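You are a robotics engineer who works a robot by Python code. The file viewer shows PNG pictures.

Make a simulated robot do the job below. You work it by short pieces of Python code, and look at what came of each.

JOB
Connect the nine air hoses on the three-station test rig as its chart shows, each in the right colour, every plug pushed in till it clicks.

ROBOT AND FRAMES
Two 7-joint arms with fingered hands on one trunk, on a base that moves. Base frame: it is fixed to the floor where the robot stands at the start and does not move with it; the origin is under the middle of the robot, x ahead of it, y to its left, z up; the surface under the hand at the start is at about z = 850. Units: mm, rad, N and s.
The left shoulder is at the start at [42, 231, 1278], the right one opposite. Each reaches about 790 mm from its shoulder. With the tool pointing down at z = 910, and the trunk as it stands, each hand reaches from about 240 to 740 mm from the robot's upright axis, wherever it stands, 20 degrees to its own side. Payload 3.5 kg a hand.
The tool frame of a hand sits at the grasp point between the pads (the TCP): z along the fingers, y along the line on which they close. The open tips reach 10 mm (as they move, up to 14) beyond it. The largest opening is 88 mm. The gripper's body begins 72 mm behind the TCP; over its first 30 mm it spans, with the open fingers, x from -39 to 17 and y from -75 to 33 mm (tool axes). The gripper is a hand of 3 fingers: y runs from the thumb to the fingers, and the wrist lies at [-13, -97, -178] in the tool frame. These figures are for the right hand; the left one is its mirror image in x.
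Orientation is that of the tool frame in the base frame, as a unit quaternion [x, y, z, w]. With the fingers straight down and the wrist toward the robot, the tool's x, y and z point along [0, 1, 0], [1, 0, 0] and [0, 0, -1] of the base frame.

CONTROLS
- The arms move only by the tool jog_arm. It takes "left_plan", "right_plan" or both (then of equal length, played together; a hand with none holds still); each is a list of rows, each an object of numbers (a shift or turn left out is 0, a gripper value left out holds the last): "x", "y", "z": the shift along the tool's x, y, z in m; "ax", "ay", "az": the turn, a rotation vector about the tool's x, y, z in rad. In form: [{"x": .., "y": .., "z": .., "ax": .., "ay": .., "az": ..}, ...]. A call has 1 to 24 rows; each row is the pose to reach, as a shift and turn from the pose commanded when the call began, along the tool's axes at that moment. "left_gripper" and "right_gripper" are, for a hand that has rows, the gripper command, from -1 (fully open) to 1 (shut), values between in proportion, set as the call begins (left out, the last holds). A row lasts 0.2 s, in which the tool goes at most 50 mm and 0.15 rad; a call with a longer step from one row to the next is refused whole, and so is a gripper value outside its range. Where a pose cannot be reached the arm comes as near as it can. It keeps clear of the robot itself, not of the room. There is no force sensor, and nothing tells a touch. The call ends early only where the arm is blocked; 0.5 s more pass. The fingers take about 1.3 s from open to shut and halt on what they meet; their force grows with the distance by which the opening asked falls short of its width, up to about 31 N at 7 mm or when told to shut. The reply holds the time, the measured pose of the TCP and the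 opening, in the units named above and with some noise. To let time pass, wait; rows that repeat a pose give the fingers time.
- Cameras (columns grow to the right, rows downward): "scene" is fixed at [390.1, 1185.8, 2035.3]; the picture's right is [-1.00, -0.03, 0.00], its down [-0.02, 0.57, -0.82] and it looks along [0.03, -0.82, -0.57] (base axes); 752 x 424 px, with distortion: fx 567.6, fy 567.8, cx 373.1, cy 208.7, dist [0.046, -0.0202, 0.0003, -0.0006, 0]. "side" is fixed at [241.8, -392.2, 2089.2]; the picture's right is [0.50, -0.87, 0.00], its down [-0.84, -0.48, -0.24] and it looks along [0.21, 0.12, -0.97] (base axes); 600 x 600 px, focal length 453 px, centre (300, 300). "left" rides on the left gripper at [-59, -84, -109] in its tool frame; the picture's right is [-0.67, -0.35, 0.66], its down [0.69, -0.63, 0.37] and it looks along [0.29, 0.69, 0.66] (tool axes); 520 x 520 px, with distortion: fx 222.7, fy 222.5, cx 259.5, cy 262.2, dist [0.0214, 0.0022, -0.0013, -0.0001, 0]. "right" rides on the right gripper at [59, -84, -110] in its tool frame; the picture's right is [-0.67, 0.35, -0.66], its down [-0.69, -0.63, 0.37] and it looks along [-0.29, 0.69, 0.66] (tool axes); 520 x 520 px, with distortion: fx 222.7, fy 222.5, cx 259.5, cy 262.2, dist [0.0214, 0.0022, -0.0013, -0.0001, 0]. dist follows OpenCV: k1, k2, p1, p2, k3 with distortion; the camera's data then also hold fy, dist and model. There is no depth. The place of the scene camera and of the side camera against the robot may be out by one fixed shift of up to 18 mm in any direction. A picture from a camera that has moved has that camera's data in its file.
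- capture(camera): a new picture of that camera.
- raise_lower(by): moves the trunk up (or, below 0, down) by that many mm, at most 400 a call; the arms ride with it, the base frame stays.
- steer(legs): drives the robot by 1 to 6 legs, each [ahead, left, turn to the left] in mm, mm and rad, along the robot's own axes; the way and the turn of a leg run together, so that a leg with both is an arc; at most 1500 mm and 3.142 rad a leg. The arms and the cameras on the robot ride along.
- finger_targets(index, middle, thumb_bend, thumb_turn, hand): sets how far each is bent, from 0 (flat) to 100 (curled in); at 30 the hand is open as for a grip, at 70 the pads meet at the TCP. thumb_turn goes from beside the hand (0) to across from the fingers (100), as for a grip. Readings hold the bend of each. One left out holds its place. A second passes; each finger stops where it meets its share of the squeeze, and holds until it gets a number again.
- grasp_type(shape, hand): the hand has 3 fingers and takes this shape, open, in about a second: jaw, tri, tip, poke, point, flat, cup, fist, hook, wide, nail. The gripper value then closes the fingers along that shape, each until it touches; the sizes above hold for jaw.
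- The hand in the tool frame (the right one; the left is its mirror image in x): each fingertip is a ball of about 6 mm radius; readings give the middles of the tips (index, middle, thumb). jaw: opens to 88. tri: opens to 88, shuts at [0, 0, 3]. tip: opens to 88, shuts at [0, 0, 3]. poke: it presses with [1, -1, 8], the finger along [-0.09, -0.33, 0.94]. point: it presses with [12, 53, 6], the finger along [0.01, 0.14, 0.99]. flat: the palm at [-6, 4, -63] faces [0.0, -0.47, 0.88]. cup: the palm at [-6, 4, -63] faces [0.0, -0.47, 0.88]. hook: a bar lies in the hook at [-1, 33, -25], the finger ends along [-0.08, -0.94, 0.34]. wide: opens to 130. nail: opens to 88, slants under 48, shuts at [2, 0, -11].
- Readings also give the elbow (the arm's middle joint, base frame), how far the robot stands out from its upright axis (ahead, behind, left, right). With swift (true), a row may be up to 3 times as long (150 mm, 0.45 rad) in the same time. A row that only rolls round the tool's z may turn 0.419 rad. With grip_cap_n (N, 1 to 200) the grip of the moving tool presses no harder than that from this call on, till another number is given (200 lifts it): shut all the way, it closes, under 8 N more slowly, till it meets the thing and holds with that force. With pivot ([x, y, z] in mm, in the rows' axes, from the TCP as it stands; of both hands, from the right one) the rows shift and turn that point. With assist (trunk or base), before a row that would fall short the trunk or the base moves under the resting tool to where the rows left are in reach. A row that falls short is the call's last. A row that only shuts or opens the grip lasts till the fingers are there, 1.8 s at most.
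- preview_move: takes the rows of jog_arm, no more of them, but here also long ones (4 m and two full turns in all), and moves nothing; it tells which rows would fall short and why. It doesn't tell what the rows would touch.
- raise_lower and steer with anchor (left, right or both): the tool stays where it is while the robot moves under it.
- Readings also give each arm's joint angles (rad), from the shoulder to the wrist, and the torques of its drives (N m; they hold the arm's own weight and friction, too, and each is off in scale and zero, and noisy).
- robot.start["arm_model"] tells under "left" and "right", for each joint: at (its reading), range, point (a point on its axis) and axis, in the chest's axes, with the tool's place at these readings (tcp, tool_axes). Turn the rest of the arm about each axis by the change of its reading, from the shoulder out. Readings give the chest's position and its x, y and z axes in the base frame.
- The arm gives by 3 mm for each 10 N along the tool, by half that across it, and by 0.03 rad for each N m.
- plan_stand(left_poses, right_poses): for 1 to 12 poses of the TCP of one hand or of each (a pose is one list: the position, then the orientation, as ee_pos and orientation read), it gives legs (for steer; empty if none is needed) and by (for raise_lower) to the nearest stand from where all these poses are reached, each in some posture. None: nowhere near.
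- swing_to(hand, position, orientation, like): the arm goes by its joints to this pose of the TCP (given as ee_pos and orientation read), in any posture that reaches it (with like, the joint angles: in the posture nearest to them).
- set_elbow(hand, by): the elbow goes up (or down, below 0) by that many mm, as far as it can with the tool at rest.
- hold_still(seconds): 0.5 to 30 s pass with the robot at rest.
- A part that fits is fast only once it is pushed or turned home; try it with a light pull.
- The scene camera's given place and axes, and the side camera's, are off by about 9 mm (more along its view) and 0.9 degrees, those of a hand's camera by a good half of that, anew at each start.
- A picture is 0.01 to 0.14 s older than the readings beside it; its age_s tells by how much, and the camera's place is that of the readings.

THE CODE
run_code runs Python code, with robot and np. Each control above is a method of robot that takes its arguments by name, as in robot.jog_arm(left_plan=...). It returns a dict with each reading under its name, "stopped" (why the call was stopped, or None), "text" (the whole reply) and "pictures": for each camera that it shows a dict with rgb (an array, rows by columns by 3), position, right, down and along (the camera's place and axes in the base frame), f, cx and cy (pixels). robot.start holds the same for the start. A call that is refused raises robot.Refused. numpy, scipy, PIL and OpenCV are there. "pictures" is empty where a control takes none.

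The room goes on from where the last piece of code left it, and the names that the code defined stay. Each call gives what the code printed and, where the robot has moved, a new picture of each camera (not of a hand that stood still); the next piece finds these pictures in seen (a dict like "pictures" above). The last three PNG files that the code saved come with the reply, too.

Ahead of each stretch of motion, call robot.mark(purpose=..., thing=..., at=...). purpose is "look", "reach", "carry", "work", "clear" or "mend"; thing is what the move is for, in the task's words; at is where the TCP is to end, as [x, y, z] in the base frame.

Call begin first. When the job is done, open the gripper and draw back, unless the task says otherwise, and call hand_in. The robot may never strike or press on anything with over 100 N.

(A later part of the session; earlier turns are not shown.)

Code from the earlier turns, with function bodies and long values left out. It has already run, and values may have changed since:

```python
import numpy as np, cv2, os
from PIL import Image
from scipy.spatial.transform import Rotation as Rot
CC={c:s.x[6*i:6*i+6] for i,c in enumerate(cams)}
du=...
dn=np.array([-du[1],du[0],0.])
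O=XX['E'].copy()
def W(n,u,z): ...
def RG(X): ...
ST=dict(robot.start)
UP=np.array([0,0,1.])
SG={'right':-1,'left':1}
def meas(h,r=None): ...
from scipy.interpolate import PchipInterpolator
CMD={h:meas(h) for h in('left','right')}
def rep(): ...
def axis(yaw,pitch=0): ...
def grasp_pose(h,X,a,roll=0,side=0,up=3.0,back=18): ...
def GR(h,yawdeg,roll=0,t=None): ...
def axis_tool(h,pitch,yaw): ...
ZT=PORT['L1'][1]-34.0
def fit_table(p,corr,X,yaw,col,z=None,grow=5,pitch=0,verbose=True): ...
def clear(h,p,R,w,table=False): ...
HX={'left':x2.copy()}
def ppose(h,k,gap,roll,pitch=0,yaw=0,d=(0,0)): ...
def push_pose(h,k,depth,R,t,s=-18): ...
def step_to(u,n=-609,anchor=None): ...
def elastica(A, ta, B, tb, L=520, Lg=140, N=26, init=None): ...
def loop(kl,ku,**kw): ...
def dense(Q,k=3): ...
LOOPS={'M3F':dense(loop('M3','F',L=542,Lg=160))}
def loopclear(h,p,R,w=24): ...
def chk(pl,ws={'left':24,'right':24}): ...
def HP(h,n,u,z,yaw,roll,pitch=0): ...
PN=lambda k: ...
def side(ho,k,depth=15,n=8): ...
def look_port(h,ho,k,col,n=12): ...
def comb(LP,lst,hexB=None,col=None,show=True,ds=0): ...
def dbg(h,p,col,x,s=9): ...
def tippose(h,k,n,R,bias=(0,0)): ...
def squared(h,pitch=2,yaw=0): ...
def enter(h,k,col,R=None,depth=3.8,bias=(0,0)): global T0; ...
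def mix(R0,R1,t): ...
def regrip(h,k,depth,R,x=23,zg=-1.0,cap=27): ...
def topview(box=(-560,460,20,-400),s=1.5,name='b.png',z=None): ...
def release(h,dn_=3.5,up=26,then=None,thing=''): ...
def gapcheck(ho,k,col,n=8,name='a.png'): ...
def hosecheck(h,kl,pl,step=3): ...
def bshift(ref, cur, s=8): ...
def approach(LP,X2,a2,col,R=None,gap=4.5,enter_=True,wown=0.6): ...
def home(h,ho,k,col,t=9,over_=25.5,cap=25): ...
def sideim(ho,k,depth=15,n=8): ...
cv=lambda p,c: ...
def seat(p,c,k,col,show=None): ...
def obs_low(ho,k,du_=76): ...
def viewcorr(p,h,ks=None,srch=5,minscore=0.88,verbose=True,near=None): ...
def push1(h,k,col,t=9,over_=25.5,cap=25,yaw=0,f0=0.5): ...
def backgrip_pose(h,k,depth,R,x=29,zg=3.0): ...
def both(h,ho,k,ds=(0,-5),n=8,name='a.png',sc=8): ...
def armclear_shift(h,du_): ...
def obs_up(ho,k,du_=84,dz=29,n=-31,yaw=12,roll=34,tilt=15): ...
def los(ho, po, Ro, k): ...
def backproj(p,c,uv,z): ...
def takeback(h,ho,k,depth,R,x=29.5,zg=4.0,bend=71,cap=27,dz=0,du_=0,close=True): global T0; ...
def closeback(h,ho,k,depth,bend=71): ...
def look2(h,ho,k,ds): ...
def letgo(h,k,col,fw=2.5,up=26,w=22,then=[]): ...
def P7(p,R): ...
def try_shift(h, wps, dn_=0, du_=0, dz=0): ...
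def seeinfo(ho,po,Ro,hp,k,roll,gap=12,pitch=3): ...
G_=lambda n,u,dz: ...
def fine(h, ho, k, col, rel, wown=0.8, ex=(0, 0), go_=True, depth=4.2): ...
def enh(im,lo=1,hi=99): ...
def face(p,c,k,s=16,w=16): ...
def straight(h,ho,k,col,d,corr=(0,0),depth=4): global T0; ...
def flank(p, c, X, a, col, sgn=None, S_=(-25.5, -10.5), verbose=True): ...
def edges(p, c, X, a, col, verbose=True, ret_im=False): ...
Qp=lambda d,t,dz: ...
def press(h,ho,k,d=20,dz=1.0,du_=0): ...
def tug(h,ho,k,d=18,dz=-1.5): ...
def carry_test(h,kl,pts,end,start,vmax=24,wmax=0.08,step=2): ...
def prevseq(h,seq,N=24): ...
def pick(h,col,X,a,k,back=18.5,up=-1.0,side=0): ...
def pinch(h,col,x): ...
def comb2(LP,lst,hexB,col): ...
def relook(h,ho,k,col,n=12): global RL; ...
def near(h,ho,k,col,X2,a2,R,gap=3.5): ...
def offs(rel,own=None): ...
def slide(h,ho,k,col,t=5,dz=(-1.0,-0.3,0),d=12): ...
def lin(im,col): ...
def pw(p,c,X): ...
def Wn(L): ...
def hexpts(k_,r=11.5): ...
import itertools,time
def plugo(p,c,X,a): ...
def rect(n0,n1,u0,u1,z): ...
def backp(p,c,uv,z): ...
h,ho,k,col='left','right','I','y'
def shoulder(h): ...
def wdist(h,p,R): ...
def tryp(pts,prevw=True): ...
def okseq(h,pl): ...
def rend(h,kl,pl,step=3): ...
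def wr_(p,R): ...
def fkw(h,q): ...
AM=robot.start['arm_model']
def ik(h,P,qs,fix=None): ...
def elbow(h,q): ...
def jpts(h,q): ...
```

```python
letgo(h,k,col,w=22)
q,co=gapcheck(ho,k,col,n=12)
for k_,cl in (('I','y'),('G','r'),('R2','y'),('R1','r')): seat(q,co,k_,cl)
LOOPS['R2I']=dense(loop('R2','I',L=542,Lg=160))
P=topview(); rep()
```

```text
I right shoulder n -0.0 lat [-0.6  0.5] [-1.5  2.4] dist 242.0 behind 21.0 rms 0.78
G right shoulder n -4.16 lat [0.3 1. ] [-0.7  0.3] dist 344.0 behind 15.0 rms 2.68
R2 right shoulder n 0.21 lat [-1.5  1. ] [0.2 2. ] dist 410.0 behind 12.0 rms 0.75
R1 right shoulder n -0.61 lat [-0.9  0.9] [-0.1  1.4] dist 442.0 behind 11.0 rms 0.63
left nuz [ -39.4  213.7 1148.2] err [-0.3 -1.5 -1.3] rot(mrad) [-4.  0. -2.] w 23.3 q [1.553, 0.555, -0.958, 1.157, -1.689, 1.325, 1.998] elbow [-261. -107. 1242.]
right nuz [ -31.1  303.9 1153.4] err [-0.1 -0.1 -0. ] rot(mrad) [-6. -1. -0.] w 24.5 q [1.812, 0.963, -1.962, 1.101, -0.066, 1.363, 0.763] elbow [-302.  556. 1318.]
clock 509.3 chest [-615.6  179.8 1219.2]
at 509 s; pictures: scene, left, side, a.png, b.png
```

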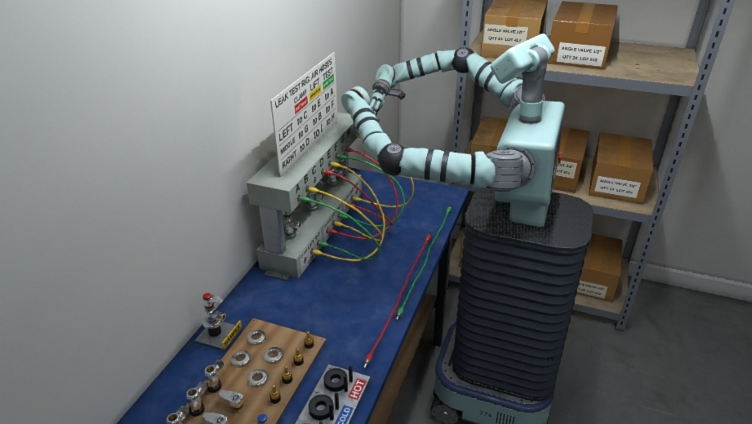

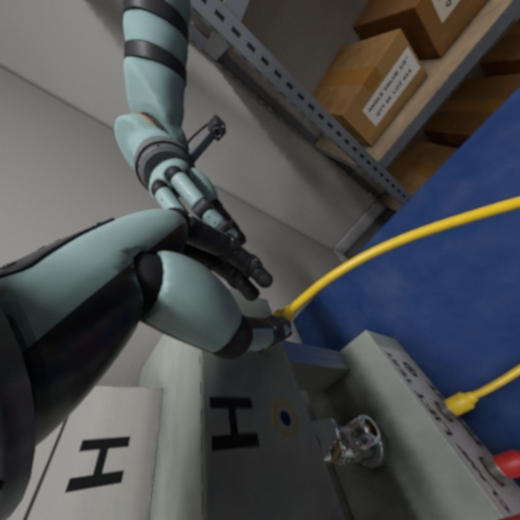

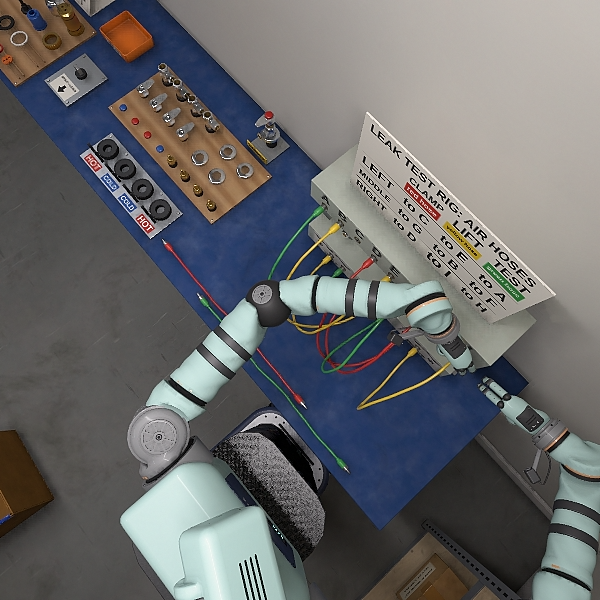

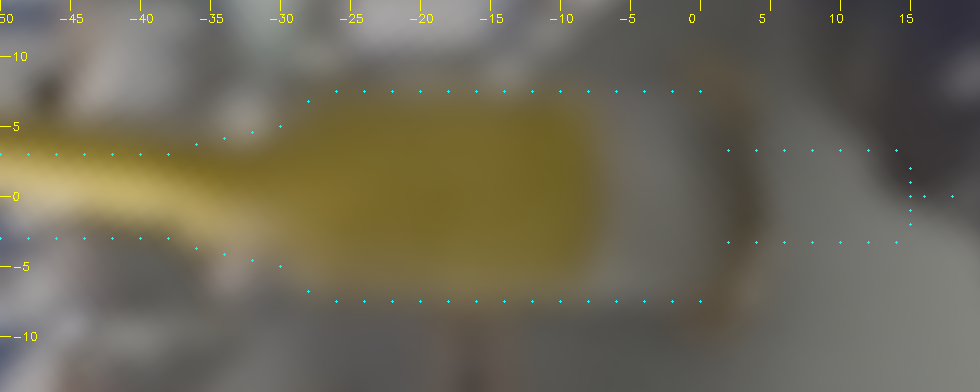

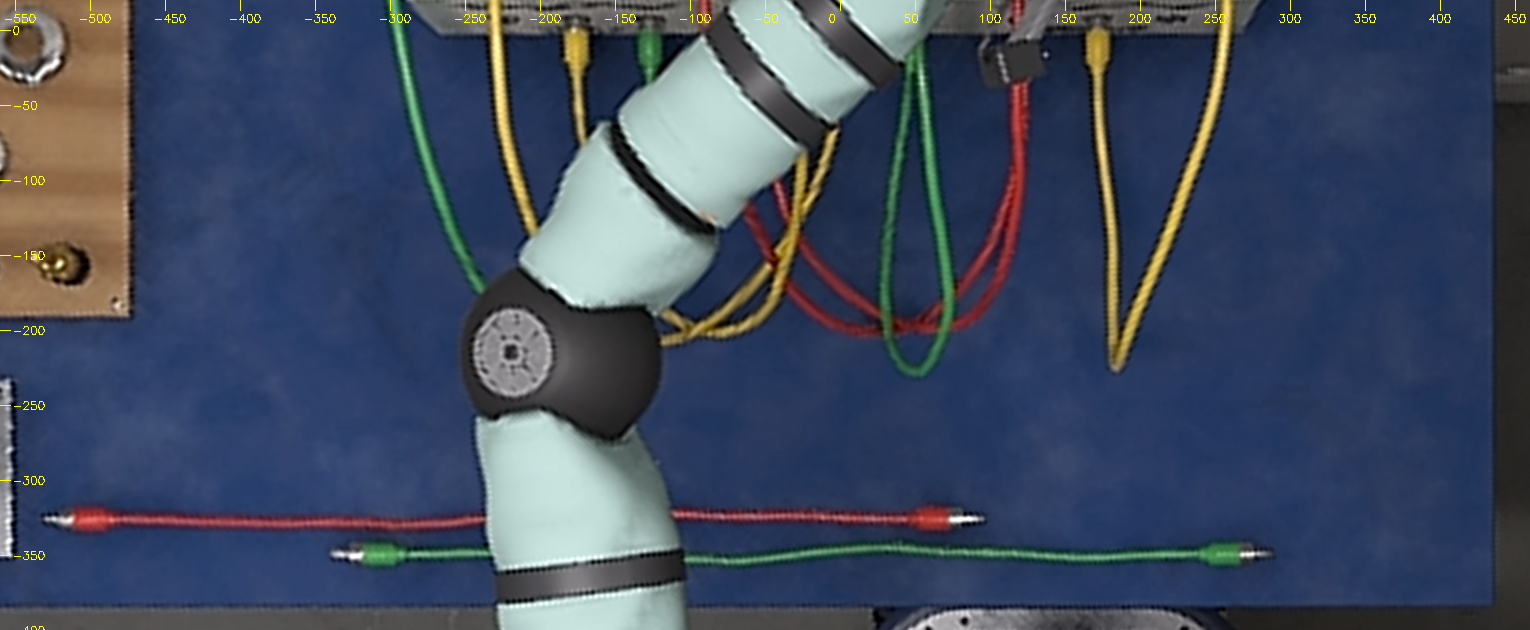

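```python
def rodsim(curve,traj,mu=0.7,Lg=160,N=56,air=110,steps=60,plugw=60):
    # curve: points (n,u) from the held plug's relief end to the free plug's tip; traj: (n,u,yawdeg) of the held plug's shoulder
    curve=np.array(curve,float); s=np.r_[0,np.cumsum(np.linalg.norm(np.diff(curve,axis=0),axis=1))]; L=s[-1]; ds=L/N
    f=PchipInterpolator(s,curve); X=f(np.linspace(0,L,N+1)); D=np.diff(X,axis=0); th=np.unwrap(np.arctan2(D[:,1],D[:,0])); ds=np.linalg.norm(D,axis=1).mean()
    traj=np.array(traj,float); t=np.r_[0,np.cumsum(np.linalg.norm(np.diff(traj[:,:2],axis=0),axis=1)+np.abs(np.diff(traj[:,2])))]; T=PchipInterpolator(t,traj)(np.linspace(0,t[-1],steps+1))
    w=np.ones(N)*ds*mu; sm=(np.arange(N)+1)*ds; w[sm<air]=0; w[np.argmax(sm>=air)]+=mu*air*0.4; w[-3]+=mu*plugw
    K=np.ones(N)*Lg**3/ds; K[0]*=2; K[-3:]*=20; Dm=np.eye(N)-np.eye(N,k=-1); tri=np.tril(np.ones((N,N))); out=[]
    def pos(x0,th): return x0+np.cumsum(ds*np.c_[np.cos(th),np.sin(th)],0)
    Xp=None; k0=Dm@th; k0[0]=0
    for n,u,y in T:
        a=np.array([np.cos(np.radians(y)),-np.sin(np.radians(y))]); x0=np.array([n,u])-36*a; t0=np.arctan2(-a[1],-a[0]); t0+=2*np.pi*np.round((th[0]-t0)/2/np.pi)
        if Xp is None: Xp=pos(x0,th)
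        for it in range(40):
            d=pos(x0,th)-Xp; wi=w/np.sqrt((d*d).sum(1)+0.05**2) if it else w/3
            Jx=tri*(-ds*np.sin(th))[None]; Jy=tri*(ds*np.cos(th))[None]; kk=Dm@th-k0; kk[0]-=t0
            H=Dm.T@(K[:,None]*Dm)+Jx.T@(wi[:,None]*Jx)+Jy.T@(wi[:,None]*Jy); g=Dm.T@(K*kk)+Jx.T@(wi*d[:,0])+Jy.T@(wi*d[:,1])
            st=np.linalg.solve(H+2e4*np.eye(N),g); th=th-st*min(1,0.08/np.abs(st).max())
        Xp=pos(x0,th); out.append(np.vstack([x0,Xp]))
    return out
y2c=[(-261,-208),(-270,-130),(-279,-50),(-278,30),(-266,120),(-258,220),(-259,320),(-259,354)]
y2t=[(-258,-244,83),(-248,-250,82),(-192,-272,71),(-125,-250,48),(-72,-200,22),(-43,-174,5),(0,-170,0)]
y3c=[(-293,111),(-295,20),(-289,-90),(-296,-200),(-291,-320),(-291,-415),(-291,-450)]
y3t=[(-292.5,147,-88),(-285,158,-86),(-222,222,-73),(-138,236,-48),(-74,199,-22),(-43,174,-5),(0,170,0)]
for mu in(0.3,0.6,1.0,1.6):
    a=rodsim(y2c,y2t,mu)[-1]; b=rodsim(y3c,y3t,mu)[-1]; print(mu,'y2',a[[14,22,32,42,52,56]].round().tolist(),'\n    y3',b[[14,22,32,42,52,56]].round().tolist())
print('seen y2 (-130,-135),(-190,-70),(-230,30),(-255,130),end(-271,291); y3 (-150,110),(-200,40),(-245,-50),(-280,-190),end(-298,-284)')
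```

```text
0.3 y2 [[-165.0, -120.0], [-214.0, -56.0], [-246.0, 39.0], [-265.0, 138.0], [-285.0, 236.0], [-293.0, 276.0]] 
    y3 [[-160.0, 113.0], [-210.0, 51.0], [-262.0, -35.0], [-290.0, -131.0], [-316.0, -228.0], [-325.0, -267.0]]
0.6 y2 [[-162.0, -114.0], [-209.0, -48.0], [-239.0, 47.0], [-256.0, 147.0], [-272.0, 246.0], [-277.0, 286.0]] 
    y3 [[-157.0, 108.0], [-204.0, 43.0], [-252.0, -45.0], [-277.0, -142.0], [-298.0, -240.0], [-307.0, -279.0]]
1.0 y2 [[-160.0, -110.0], [-206.0, -44.0], [-237.0, 52.0], [-254.0, 151.0], [-268.0, 251.0], [-272.0, 291.0]] 
    y3 [[-155.0, 104.0], [-201.0, 38.0], [-248.0, -50.0], [-272.0, -147.0], [-293.0, -245.0], [-301.0, -285.0]]
1.6 y2 [[-158.0, -106.0], [-204.0, -40.0], [-237.0, 55.0], [-254.0, 154.0], [-266.0, 254.0], [-269.0, 294.0]] 
    y3 [[-153.0, 101.0], [-198.0, 34.0], [-246.0, -53.0], [-271.0, -151.0], [-291.0, -249.0], [-298.0, -288.0]]
seen y2 (-130,-135),(-190,-70),(-230,30),(-255,130),end(-271,291); y3 (-150,110),(-200,40),(-245,-50),(-280,-190),end(-298,-284)
at 509 s; pictures: none, as the robot has not moved
```

```python
r3c=[(-326,-479),(-328,-380),(-329,-290),(-324,-200),(-322,-110),(-324,-20),(-325,45),(-325,80)]
R3T={'direct':[(-325,-515,90),(-300,-505,88),(-215,-440,78),(-135,-340,52),(-75,-255,24),(-43,-222,5),(0,-218,0)],
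'wide':[(-325,-515,90),(-305,-505,88),(-215,-450,72),(-120,-400,58),(-70,-310,38),(-48,-240,14),(-30,-220,3),(0,-218,0)],
'straight':[(-325,-515,90),(-305,-490,88),(-235,-390,76),(-150,-295,50),(-80,-238,22),(-43,-220,5),(0,-218,0)],
'lateyaw':[(-325,-515,90),(-305,-500,90),(-215,-430,88),(-125,-330,70),(-70,-250,36),(-43,-222,8),(0,-218,0)]}
im=np.full((440,1000,3),255,np.uint8); cs=[(255,0,0),(0,0,255),(0,150,0),(200,0,200)]
for (nm,T),cl in zip(R3T.items(),cs):
    for mu in(0.7,1.3):
        o=rodsim(r3c,T,mu); print(nm,mu,'min n',np.min([x[:,0].min() for x in o]).round(),'end',o[-1][[20,30,40,48,56]].round().tolist())
    for x in o[::15]: cv2.polylines(im,[np.c_[x[:,1]+560,-x[:,0]+20].astype(np.int32)],False,cl,1)
cv2.line(im,(0,369),(1000,369),(0,200,0),2); cv2.line(im,(0,408),(1000,408),(0,0,0),1); Image.fromarray(im).save('a.png')
```

```text
direct 0.7 min n -377.0 end [[-217.0, -144.0], [-281.0, -67.0], [-327.0, 21.0], [-356.0, 96.0], [-377.0, 173.0]]
direct 1.3 min n -365.0 end [[-229.0, -177.0], [-302.0, -109.0], [-339.0, -17.0], [-340.0, 62.0], [-327.0, 141.0]]
wide 0.7 min n -371.0 end [[-225.0, -164.0], [-294.0, -92.0], [-339.0, -3.0], [-359.0, 74.0], [-371.0, 153.0]]
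wide 1.3 min n -349.0 end [[-233.0, -195.0], [-309.0, -132.0], [-343.0, -39.0], [-337.0, 40.0], [-316.0, 117.0]]
straight 0.7 min n -369.0 end [[-209.0, -128.0], [-265.0, -46.0], [-311.0, 43.0], [-342.0, 117.0], [-369.0, 192.0]]
straight 1.3 min n -366.0 end [[-217.0, -142.0], [-278.0, -64.0], [-316.0, 28.0], [-329.0, 107.0], [-333.0, 187.0]]
lateyaw 0.7 min n -403.0 end [[-209.0, -129.0], [-270.0, -49.0], [-323.0, 35.0], [-363.0, 104.0], [-400.0, 175.0]]
lateyaw 1.3 min n -364.0 end [[-228.0, -170.0], [-298.0, -100.0], [-336.0, -9.0], [-341.0, 71.0], [-332.0, 150.0]]
at 509 s; pictures: a.png
```

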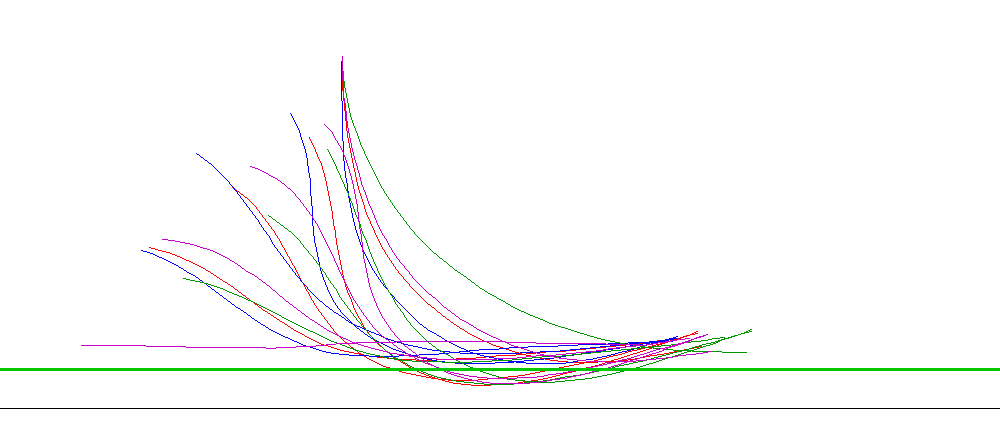

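```python
def pose7(P): return [float(v) for v in np.r_[P[0],Rot.from_matrix(P[1]).as_quat()]]
XL,aL=W(-326,-516,ZT+7.5),axis(np.radians(90)); XR,aR=W(-325,80,ZT+7.5),axis(np.radians(-90))
GL=grasp_pose('left',XL,aL,roll=2,side=0,up=-0.8,back=18.5); GRr=grasp_pose('right',XR,aR,roll=2,side=0,up=-0.8,back=18.5)
up30=lambda P:(P[0]+30*UP,P[1])
def sh(P,du_,dn_=0,dz_=0): return (P[0]-du_*du-dn_*dn-dz_*UP,P[1])   # the pose as seen from a base shifted by du_, dn_
print(robot.plan_stand(left_poses=[pose7(GL),pose7(up30(GL))],right_poses=[pose7(GRr),pose7(up30(GRr))])['text'][:300])
for bu,bn in((178,0),(100,0),(35,0),(35,-30),(35,-60),(-20,-60),(-72,-60),(-72,-100)):
    t=robot.plan_stand(left_poses=[pose7(sh(P_,bu-178,bn)) for P_ in(GL,up30(GL))],right_poses=[pose7(sh(P_,bu-178,bn)) for P_ in(GRr,up30(GRr))])['text'].split('\n'); print(bu,bn,t[:3])
```

```text
legs: [[0.0, 75.0, 0.0]]
by: 0.0
178 0 ['legs: [[0.0, 75.0, 0.0]]', 'by: 0.0']
100 0 ['legs: []', 'by: 0.0']
35 0 ['legs: []', 'by: 0.0']
35 -30 ['legs: []', 'by: 0.0']
35 -60 ['legs: []', 'by: 0.0']
-20 -60 ['legs: []', 'by: 0.0']
-72 -60 ['legs: []', 'by: 0.0']
-72 -100 ['legs: []', 'by: 0.0']
at 509 s; pictures: scene, side
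```

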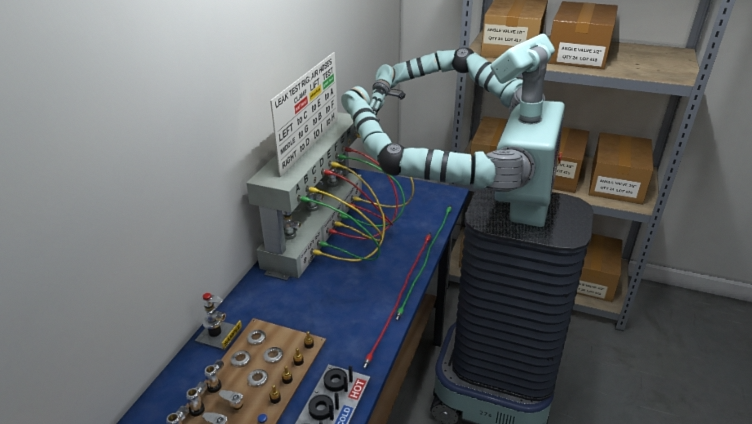

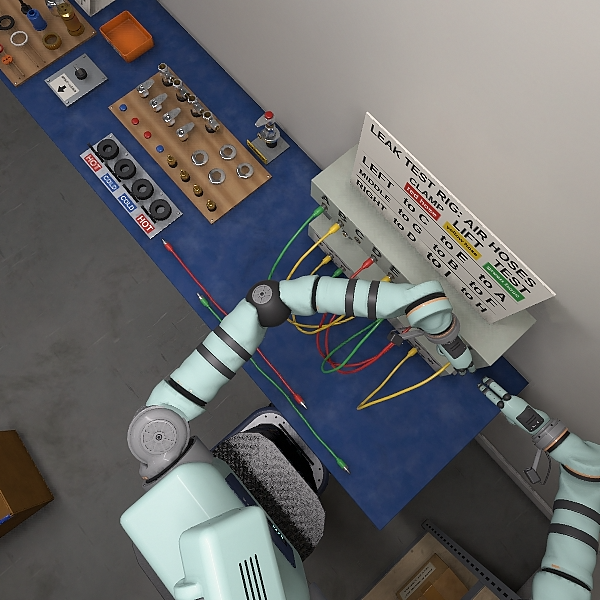

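```python
def margin(h,q): RN=np.array(AM[h]['range']); m=np.minimum(q-RN[:,0],RN[:,1]-q); return round(float(m.min()),2),int(m.argmin())+1
def family(h,P,q3s=(-2.2,-1.8,-1.4,-1.0,-0.6,-0.2,0.2,0.6),du_=0):
    for br in(1,-1):
        for q3 in q3s:
            best=None
            for q5 in(-2,0,2):
                for q7 in(-2,0,2):
                    q,e=ik(h,P,np.array([0.4,0.7,q3,1.8,q5,br*1.2,q7]),(2,q3))
                    if e<0.5 and abs(q[2]-q3)<0.02 and q[1]<1.85 and q[5]*br>0: best=q; break
                if best is not None: break
            if best is not None: print('  ',br,best.round(2),'margin',margin(h,best),'elbow',(elbow(h,best)+[0,du_,0]).round())
t0=time.time()
print('left pick'); family('left',sh(GL,30-178),du_=30-178)
print('right pick'); family('right',sh(GRr,30-178),du_=30-178)
print(time.time()-t0)
```

```text
left pick
   1 [-0.72  1.81 -0.2   1.89  2.27  0.18 -0.67] margin (0.43, 1) elbow [-584. -507. 1275.]
   1 [-0.39  0.6   0.6   1.91 -2.5   1.34  2.37] margin (0.36, 5) elbow [-687. -390.  997.]
   -1 [-0.72  1.81 -0.2   1.89 -0.79 -0.18  2.56] margin (0.43, 1) elbow [-584. -507. 1275.]
   -1 [-0.72  1.3   0.2   1.89  1.3  -0.47  0.23] margin (0.43, 1) elbow [-679. -495. 1175.]
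   -1 [-0.39  0.6   0.6   1.91  1.39 -1.34 -0.02] margin (0.6, 4) elbow [-687. -389.  997.]
right pick
   1 [ 1.2   0.44 -1.8   2.26  2.67  2.24 -1.76] margin (0.19, 5) elbow [-286.  314. 1104.]
   1 [ 0.68  0.46 -1.4   2.26  2.21  2.39 -2.45] margin (0.25, 4) elbow [-385.  356.  993.]
   1 [ 0.12  0.22 -1.    2.25  1.97  2.12 -2.94] margin (0.06, 7) elbow [-544.  311.  920.]
   -1 [ 1.78  0.15 -2.2   2.24  1.17 -1.74 -2.95] margin (0.06, 7) elbow [-264.  184. 1242.]
   -1 [ 1.2   0.44 -1.8   2.26  1.13 -2.24  2.98] margin (0.02, 7) elbow [-286.  314. 1104.]
   -1 [ 0.68  0.46 -1.4   2.26  0.88 -2.39  2.5 ] margin (0.25, 4) elbow [-385.  355.  993.]
   -1 [ 0.12  0.22 -1.    2.25  0.3  -2.12  1.66] margin (0.27, 4) elbow [-544.  311.  920.]
23.577537059783936
at 509 s; pictures: none, as the robot has not moved
```

```python
HX['right']=np.array([-19,-2,1.0,-0.03,-0.03]); HX['left']=np.array([19,-2,1.0,-0.03,-0.03])
for bu in(0,-20,-40,-60):
    Lp=[GL,up30(GL),ppose('left','L1',-5,12,2)]; Rp=[GRr,up30(GRr),ppose('right','C',-5,-2,0)]
    t=robot.plan_stand(left_poses=[pose7(sh(P_,bu-178)) for P_ in Lp],right_poses=[pose7(sh(P_,bu-178)) for P_ in Rp])['text'].split('\n')
    print(bu,t[:2],'wd L',[int(wdist('left',*sh(P_,bu-178))) for P_ in Lp],'R',[int(wdist('right',*sh(P_,bu-178))) for P_ in Rp])
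for roll in(-6,-2,2,6): print(roll,clear('right',*ppose('right','C',-5,roll,2),9)[:3],clear('right',*push_pose('right','C',18,GR('right',0,roll,10),0),22)[:3],loopclear('right',*push_pose('right','C',10,GR('right',0,roll,10),0),22)[:2])
print('right pick, base -25'); family('right',sh(up30(GRr),-25-178),q3s=(-1.6,-1.4,-1.2,-1.0),du_=-25-178)
print('left pick, base -25'); family('left',sh(up30(GL),-25-178),q3s=(0.2,0.4,0.6),du_=-25-178)
```

```text
0 ['legs: None', 'by: None'] wd L [362, 347, 601] R [288, 269, 631]
-20 ['legs: None', 'by: None'] wd L [347, 332, 598] R [277, 258, 622]
-40 ['legs: None', 'by: None'] wd L [332, 317, 595] R [267, 247, 615]
-60 ['legs: None', 'by: None'] wd L [319, 302, 593] R [258, 237, 608]
-6 [(8.6, 'beam', 'f'), (20.7, 'plugB', 'f'), (25.9, 'plugD', 't')] [(0.9, 'beam', 'f'), (15.5, 'plugB', 'f'), (20.8, 'plugD', 't')] [(22, 'M2B', 'f'), (28, 'R1D', 't')]
-2 [(8.6, 'beam', 'f'), (22.4, 'plugB', 'f'), (24.7, 'plugD', 't')] [(0.9, 'beam', 'f'), (17.0, 'plugB', 'f'), (19.5, 'plugD', 't')] [(23, 'M2B', 'f'), (26, 'R1D', 't')]
2 [(8.9, 'beam', 'f'), (23.5, 'plugD', 't'), (23.9, 'plugB', 'f')] [(0.9, 'beam', 'f'), (18.3, 'plugB', 'f'), (18.3, 'plugD', 't')] [(24, 'M2B', 'f'), (25, 'R1D', 't')]
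6 [(9.0, 'beam', 'f'), (22.0, 'plugD', 't'), (25.1, 'plugB', 'f')] [(0.9, 'beam', 'f'), (17.1, 'plugD', 't'), (19.4, 'plugB', 'f')] [(24, 'R1D', 't'), (25, 'M2B', 'f')]
right pick, base -25
   1 [ 0.98  0.69 -1.6   2.46  2.47  2.33 -2.1 ] margin (0.05, 4) elbow [-329.  344. 1080.]
   1 [ 0.75  0.67 -1.4   2.46  2.31  2.39 -2.39] margin (0.05, 4) elbow [-375.  355. 1032.]
   1 [ 0.51  0.61 -1.2   2.46  2.17  2.39 -2.66] margin (0.06, 4) elbow [-431.  351.  987.]
   1 [ 0.25  0.47 -1.    2.45  2.07  2.31 -2.92] margin (0.06, 4) elbow [-501.  326.  946.]
   -1 [ 0.98  0.69 -1.6   2.46  1.05 -2.33  2.77] margin (0.05, 4) elbow [-329.  344. 1080.]
   -1 [ 0.75  0.67 -1.4   2.46  0.97 -2.39  2.56] margin (0.05, 4) elbow [-375.  355. 1032.]
   -1 [ 0.51  0.61 -1.2   2.46  0.84 -2.39  2.29] margin (0.06, 4) elbow [-431.  351.  987.]
   -1 [ 0.25  0.47 -1.    2.45  0.62 -2.31  1.92] margin (0.06, 4) elbow [-501.  326.  946.]
left pick, base -25
   1 [-0.61  0.93  0.4   2.14 -2.44  1.02  2.95] margin (0.05, 7) elbow [-715. -504. 1085.]
   1 [-0.38  0.5   0.6   2.15 -2.69  1.52  2.45] margin (0.17, 5) elbow [-690. -421.  981.]
   -1 [-0.61  0.93  0.4   2.14  1.24 -1.02  0.35] margin (0.38, 4) elbow [-715. -503. 1085.]
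   -1 [-0.38  0.5   0.6   2.15  1.34 -1.52  0.19] margin (0.36, 4) elbow [-689. -421.  981.]
at 509 s; pictures: scene, side
```

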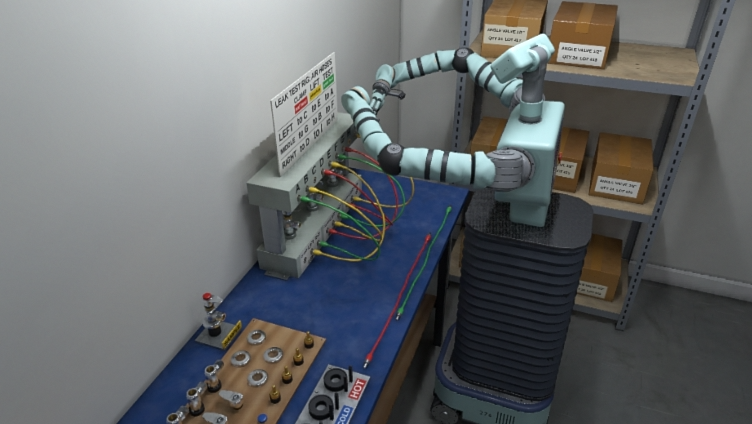

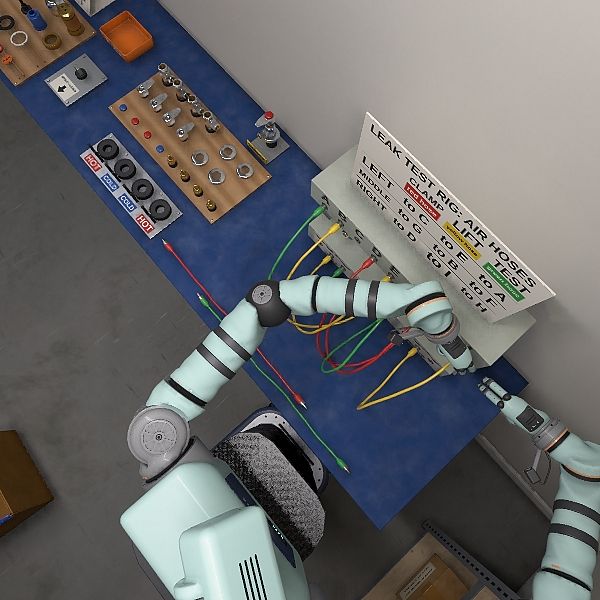

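```python
def ridecheck(dn_,du_,ws={'left':24,'right':24},N=14):
    for hh in('left','right'):
        p,R=meas(hh); wr=RG(p+R@np.array([13*SG[hh],-97,-178.])); el=RG(ST[hh+'_elbow']); P_=wr+np.linspace(0,1,15)[:,None]*(el-wr); o=[]
        for t in np.linspace(0,1,N):
            d=t*(dn_*dn+du_*du); o.append((loopclear(hh,p+d,R,ws[hh])[0],clear(hh,p+d,R,ws[hh],True)[0],min(round(float(np.linalg.norm((P_+[t*dn_,t*du_,0])[:,None]-L[None],axis=2).min()-48)) for L in LOOPS.values())))
        print(hh,'loops',min(x[0] for x in o),'rig',min(x[1] for x in o),'arm',min(x[2] for x in o))
ridecheck(-100,-250,N=40)
print('box behind',backp(P,CC['side'],np.array((52,500)),300),backp(P,CC['side'],np.array((18,430)),300))
```

```text
left loops (16, 'M1G', 't') rig (14.3, 'plugI', 'f') arm 128
right loops (12, 'R2I', 't') rig (23.7, 'beam', 'f') arm 87
box behind [-1231.  -262.] [-1189.  -551.]
at 509 s; pictures: none, as the robot has not moved
```

```python
robot.mark(purpose='reach',thing='red hose, both plugs',at=[float(v) for v in GL[0]])
step_to(-74,n=-711); print(ST['stopped']); rep()
P=topview()
fL=fit_table(P,CC['side'],XL,np.radians(90),'r'); fR=fit_table(P,CC['side'],XR,np.radians(-90),'r'); Image.fromarray(np.hstack([fL[2],fR[2]])).save('a.png')
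```

```text
base [-709.5  -65.     0. ] -0.0019 L [-141.  -29. 1148.] R [-133.   60. 1154.]
None
left nuz [-141.1  -28.7 1148.5] err [0. 0. 0.] rot(mrad) [0. 0. 0.] w 23.3 q [1.557, 0.553, -0.96, 1.154, -1.689, 1.328, 1.997] elbow [-358. -346. 1242.]
right nuz [-132.7   60.1 1154.5] err [0. 0. 0.] rot(mrad) [0. 0. 0.] w 24.5 q [1.812, 0.963, -1.962, 1.101, -0.065, 1.361, 0.763] elbow [-404.  311. 1318.]
clock 511.7 chest [-716.7  -65.9 1218.4]
plug [-330.89 -521.3 ] yaw deg 102.6 rms 1.29
plug [-326.67   79.63] yaw deg -91.1 rms 2.68
at 512 s; pictures: scene, right, left, side, b.png, a.png
```

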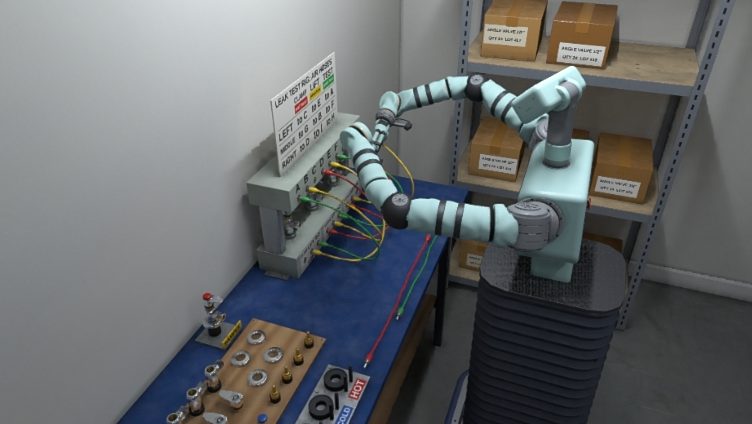

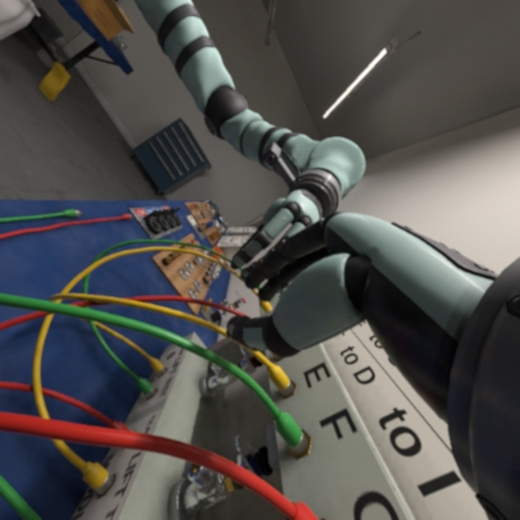

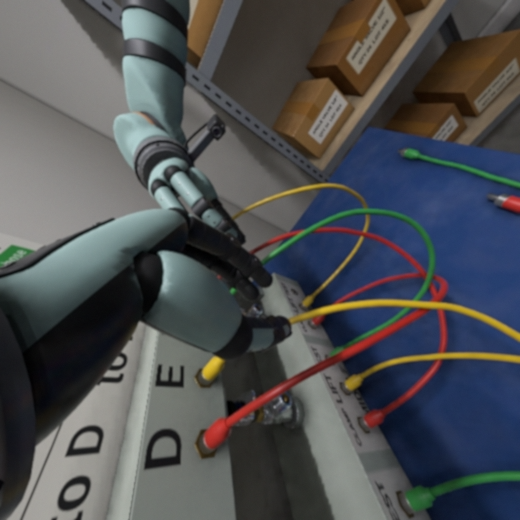

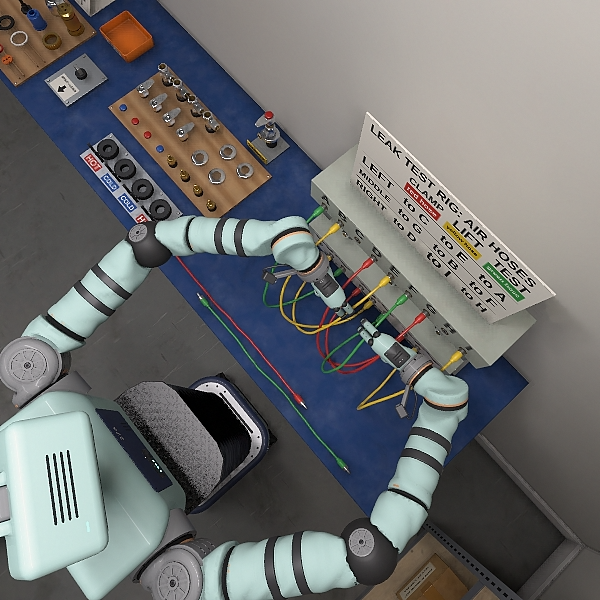

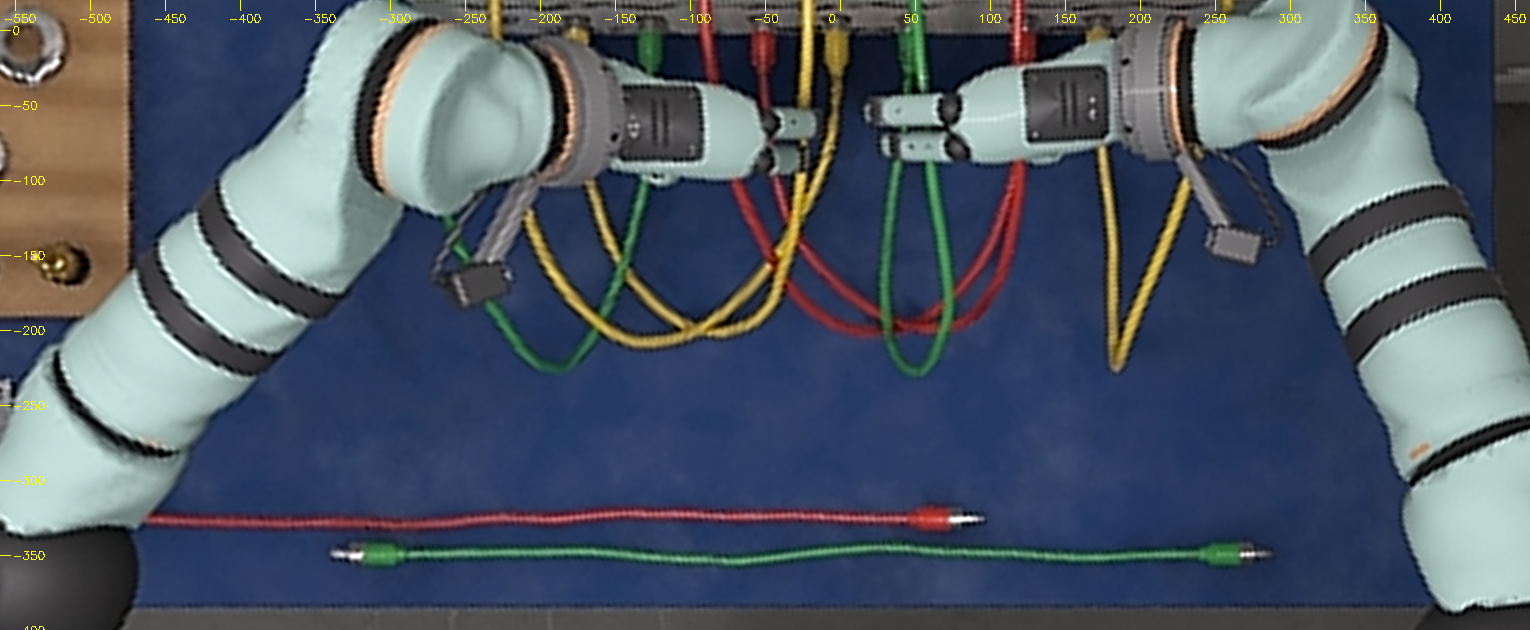

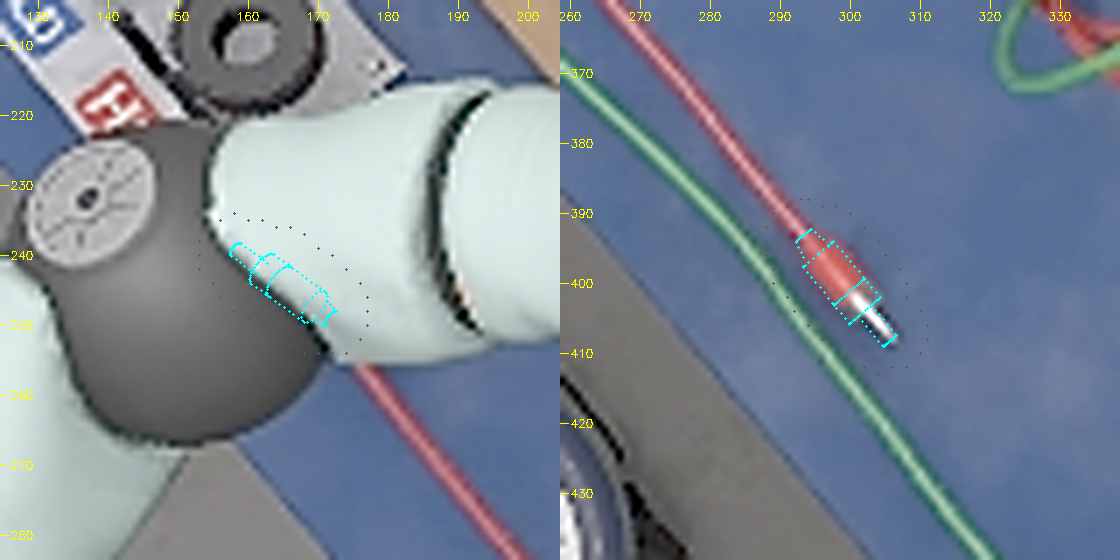

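```python
def hose2(pl,step=2,show=True):
    init=None; N=len(pl['left']); res=[]
    for i in list(range(0,N,step))+[N-1]:
        E=[]
        for hh in('left','right'):
            p,R=pl[hh][i]; E.append((RG(p+R@HX[hh][:3]),RG(O+R@axis_tool(hh,*HX[hh][3:]))))
        (Xl,al),(Xr,ar)=E; Q=elastica(Xl-36*al,-al,Xr-36*ar,ar,L=542,Lg=160,init=init); D=np.diff(Q,axis=0); init=D/np.linalg.norm(D,axis=1,keepdims=True)
        kl=(init[0]+al)/10.4; kr=(ar-init[-1])/10.4; Qd=dense(Q)
        dl=min((np.linalg.norm(Qd[:,None]-L[None],axis=2).min().round(),nm) for nm,L in LOOPS.items())
        m=Qd[:,0]<-335; zg=Qd[m,2].min() if m.any() else 999
        if show: print(i,Xl.round().astype(int),Xr.round().astype(int),'span',int(np.linalg.norm(Xl-36*al-Xr+36*ar)),'apex',int(Q[:,0].min()),'zmin',int(Q[:,2].min()),'z over green',int(zg),'1000/R l',(1000*np.linalg.norm(kl)).round(1),'v',(1000*kl[2]).round(1),'r',(1000*np.linalg.norm(kr)).round(1),'v',(1000*kr[2]).round(1),dl)
    return Q
def plan2(start,wl,wr,vmax=27,wmax=0.09):
    # both hands pass their waypoints at the same time
    M=len(wl); seg=[]; A={'left':[start['left']]+wl,'right':[start['right']]+wr}
    for j in range(M): seg.append(max(max(np.linalg.norm(A[hh][j+1][0]-A[hh][j][0])/vmax,Rot.from_matrix(A[hh][j+1][1]@A[hh][j][1].T).magnitude()/wmax) for hh in A))
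    s=np.r_[0,np.cumsum(seg)]; N=int(np.ceil(s[-1]*1.04+1.5)); w=np.ones(N); w[0]=0.5; w[-1]=0.35; w[-2]=0.75; tt=np.cumsum(w)/w.sum()*s[-1]; out={}
    for hh in A:
        V=np.array([np.r_[p,Rot.from_matrix(R@A[hh][0][1].T).as_rotvec()] for p,R in A[hh]]); V=PchipInterpolator(s,V)(tt)
        out[hh]=[(v[:3],Rot.from_rotvec(v[3:]).as_matrix()@A[hh][0][1]) for v in V]
    return out
XL,aL=W(-326,-516,ZT+7.5),axis(np.radians(90)); XR,aR=W(-326,80,ZT+7.5),axis(np.radians(-90))
GL=grasp_pose('left',XL,aL,roll=2,side=0,up=-0.8,back=18.5); GRr=grasp_pose('right',XR,aR,roll=2,side=0,up=-0.8,back=18.5)
ptsL=[(-318,-512,885,89,3,5),(-275,-470,905,79,5,6),(-235,-405,905,64,7,4),(-200,-335,898,46,9,3),(-172,-270,890,26,11,3)]
ptsR=[(-316,76,888,-88,2,6),(-298,85,985,-74,2,20),(-272,65,1085,-52,2,28),(-235,10,1155,-30,6,28),(-190,-55,1178,-10,14,22)]
pl=plan2({'left':GL,'right':GRr},[HP('left',*p_) for p_ in ptsL],[HP('right',*p_) for p_ in ptsR]); print(len(pl['left']))
Q=hose2(pl)
for hh in pl: print(hh,'wd',[int(wdist(hh,*q)) for q in pl[hh][::2]],'loops',min(loopclear(hh,*q,9)[0] for q in pl[hh]),'rig',min(clear(hh,*q,9)[0] for q in pl[hh]))
```

```text
22
0 [-324 -515  871] [-322   78  870] span 521 apex -323 zmin 855 z over green 999 1000/R l 4.7 v -1.8 r 4.7 v -1.7 (np.float64(75.0), 'L3A')
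2 [-305 -503  895] [-310   78  918] span 509 apex -314 zmin 855 z over green 999 1000/R l 6.1 v -3.6 r 6.3 v -4.3 (np.float64(68.0), 'L3A')
4 [-283 -480  904] [-302   85  965] span 499 apex -315 zmin 855 z over green 999 1000/R l 6.2 v -4.2 r 6.9 v -6.2 (np.float64(66.0), 'M3F')
6 [-265 -456  905] [-293   82 1010] span 483 apex -357 zmin 855 z over green 855 1000/R l 5.2 v -4.6 r 6.0 v -5.3 (np.float64(62.0), 'M3F')
8 [-249 -429  905] [-283   74 1052] span 463 apex -353 zmin 855 z over green 855 1000/R l 5.8 v -5.6 r 6.7 v -5.9 (np.float64(67.0), 'M3F')
10 [-233 -402  905] [-271   64 1089] span 444 apex -357 zmin 862 z over green 863 1000/R l 6.0 v -5.9 r 7.2 v -6.2 (np.float64(77.0), 'M3F')
12 [-219 -374  903] [-257   45 1121] span 422 apex -365 zmin 870 z over green 871 1000/R l 5.5 v -5.5 r 7.4 v -6.2 (np.float64(92.0), 'M3F')
14 [-205 -346  899] [-241   20 1148] span 399 apex -370 zmin 874 z over green 877 1000/R l 5.1 v -5.0 r 7.2 v -5.9 (np.float64(109.0), 'M3F')
16 [-193 -320  896] [-226   -4 1163] span 377 apex -373 zmin 876 z over green 880 1000/R l 4.7 v -4.7 r 6.8 v -5.4 (np.float64(103.0), 'L3A')
18 [-182 -295  893] [-209  -28 1174] span 357 apex -374 zmin 878 z over green 884 1000/R l 4.1 v -4.1 r 6.4 v -5.1 (np.float64(92.0), 'L3A')
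20 [-174 -274  891] [-193  -50 1178] span 341 apex -374 zmin 878 z over green 888 1000/R l 3.6 v -3.5 r 6.1 v -5.0 (np.float64(83.0), 'L3A')
21 [-172 -270  890] [-190  -55 1178] span 337 apex -374 zmin 878 z over green 889 1000/R l 3.6 v -3.5 r 6.0 v -5.0 (np.float64(82.0), 'L3A')
left wd [364, 359, 364, 371, 381, 392, 406, 423, 441, 460, 477] loops (64, 'L3A', 'p') rig (30.1, 'taps', 'f')
right wd [323, 313, 302, 294, 292, 299, 315, 337, 362, 395, 428] loops (31, 'M3F', 'f') rig (164.3, 'plugD', 'f')
at 512 s; pictures: none, as the robot has not moved
```

```python
ptsL=[(-316,-511,892,89,3,8),(-270,-474,950,81,5,16),(-228,-408,952,65,7,14),(-196,-336,920,46,9,7),(-172,-270,893,26,11,3)]
ptsR=[(-315,77,892,-88,2,8),(-292,88,990,-77,2,22),(-268,70,1088,-54,2,30),(-233,12,1156,-30,6,29),(-190,-55,1178,-10,14,23)]
plc=plan2({'left':GL,'right':GRr},[HP('left',*p_) for p_ in ptsL],[HP('right',*p_) for p_ in ptsR]); print(len(plc['left']))
Q=hose2(plc)
for hh in plc: print(hh,'wd',min(int(wdist(hh,*q)) for q in plc[hh]),'loops',min(loopclear(hh,*q,9)[0] for q in plc[hh]),'rig',min(clear(hh,*q,9)[0] for q in plc[hh]))
wl=[(W(-185,-170,1165),GR('left',20,8,7)),(W(-260,-350,1080),GR('left',52,6,4)),(W(-316,-470,960),GR('left',82,3,1)),up30(GL)]
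wr=[(W(-200,75,1170),GR('right',-12,26,11)),(W(-290,85,1095),GR('right',-52,13,6)),(W(-323,68,965),GR('right',-83,4,1)),up30(GRr)]
pl=plan2(CMD,wl,wr,vmax=42,wmax=0.125); print(len(pl['left'])); chk(pl)
for hh in pl: print(hh,'wd',min(int(wdist(hh,*q)) for q in pl[hh]),okseq(hh,pl[hh]),okseq(hh,pl[hh]+[GL if hh=='left' else GRr]+plc[hh]))
```

```text
22
0 [-324 -515  870] [-323   79  869] span 522 apex -323 zmin 855 z over green 999 1000/R l 4.5 v -1.5 r 4.4 v -1.4 (np.float64(76.0), 'L3A')
2 [-305 -504  912] [-308   79  918] span 512 apex -312 zmin 855 z over green 999 1000/R l 5.5 v -3.6 r 5.5 v -3.8 (np.float64(72.0), 'L3A')
4 [-278 -483  946] [-296   88  972] span 503 apex -314 zmin 857 z over green 999 1000/R l 4.3 v -4.1 r 4.6 v -4.1 (np.float64(59.0), 'M3F')
6 [-258 -458  951] [-286   85 1018] span 483 apex -320 zmin 864 z over green 999 1000/R l 4.7 v -4.5 r 5.6 v -4.9 (np.float64(55.0), 'M3F')
8 [-240 -431  952] [-277   78 1059] span 460 apex -331 zmin 870 z over green 999 1000/R l 5.1 v -4.9 r 6.3 v -5.4 (np.float64(62.0), 'M3F')
10 [-226 -403  952] [-266   68 1093] span 437 apex -343 zmin 878 z over green 886 1000/R l 5.3 v -5.1 r 6.8 v -5.8 (np.float64(73.0), 'M3F')
12 [-213 -376  942] [-254   49 1123] span 413 apex -355 zmin 883 z over green 884 1000/R l 5.4 v -5.2 r 7.3 v -6.0 (np.float64(88.0), 'M3F')
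14 [-201 -349  926] [-240   24 1148] span 391 apex -364 zmin 884 z over green 886 1000/R l 5.2 v -5.1 r 7.2 v -5.8 (np.float64(105.0), 'L3A')
16 [-191 -322  914] [-225   -1 1163] span 370 apex -370 zmin 883 z over green 886 1000/R l 4.9 v -4.9 r 6.8 v -5.3 (np.float64(97.0), 'L3A')
18 [-181 -297  904] [-209  -26 1173] span 352 apex -373 zmin 883 z over green 888 1000/R l 4.4 v -4.4 r 6.4 v -5.0 (np.float64(89.0), 'L3A')
20 [-173 -274  895] [-193  -50 1178] span 337 apex -375 zmin 881 z over green 889 1000/R l 3.9 v -3.8 r 5.9 v -4.7 (np.float64(82.0), 'L3A')
21 [-172 -270  893] [-190  -55 1178] span 334 apex -375 zmin 880 z over green 889 1000/R l 3.8 v -3.7 r 5.8 v -4.7 (np.float64(80.0), 'L3A')
left wd 339 loops (63, 'L3A', 'p') rig (30.3, 'taps', 'f')
right wd 298 loops (27, 'M3F', 'f') rig (164.2, 'plugD', 'f')
18
left least clearance ((29.6, 'taps', 'f'), 17) of 18
right least clearance ((101.7, 'plugF', 't'), 0) of 18
hand gap 59.2
left loops ((50, 'R1D', 't'), 0)
right loops ((39, 'M3F', 't'), 0)
left wd 325 OK (row 14: joint 5, 7 at its end (1 is at the shoulder); short by 12.0 m
right wd 259 OK OK
at 512 s; pictures: scene, side
```

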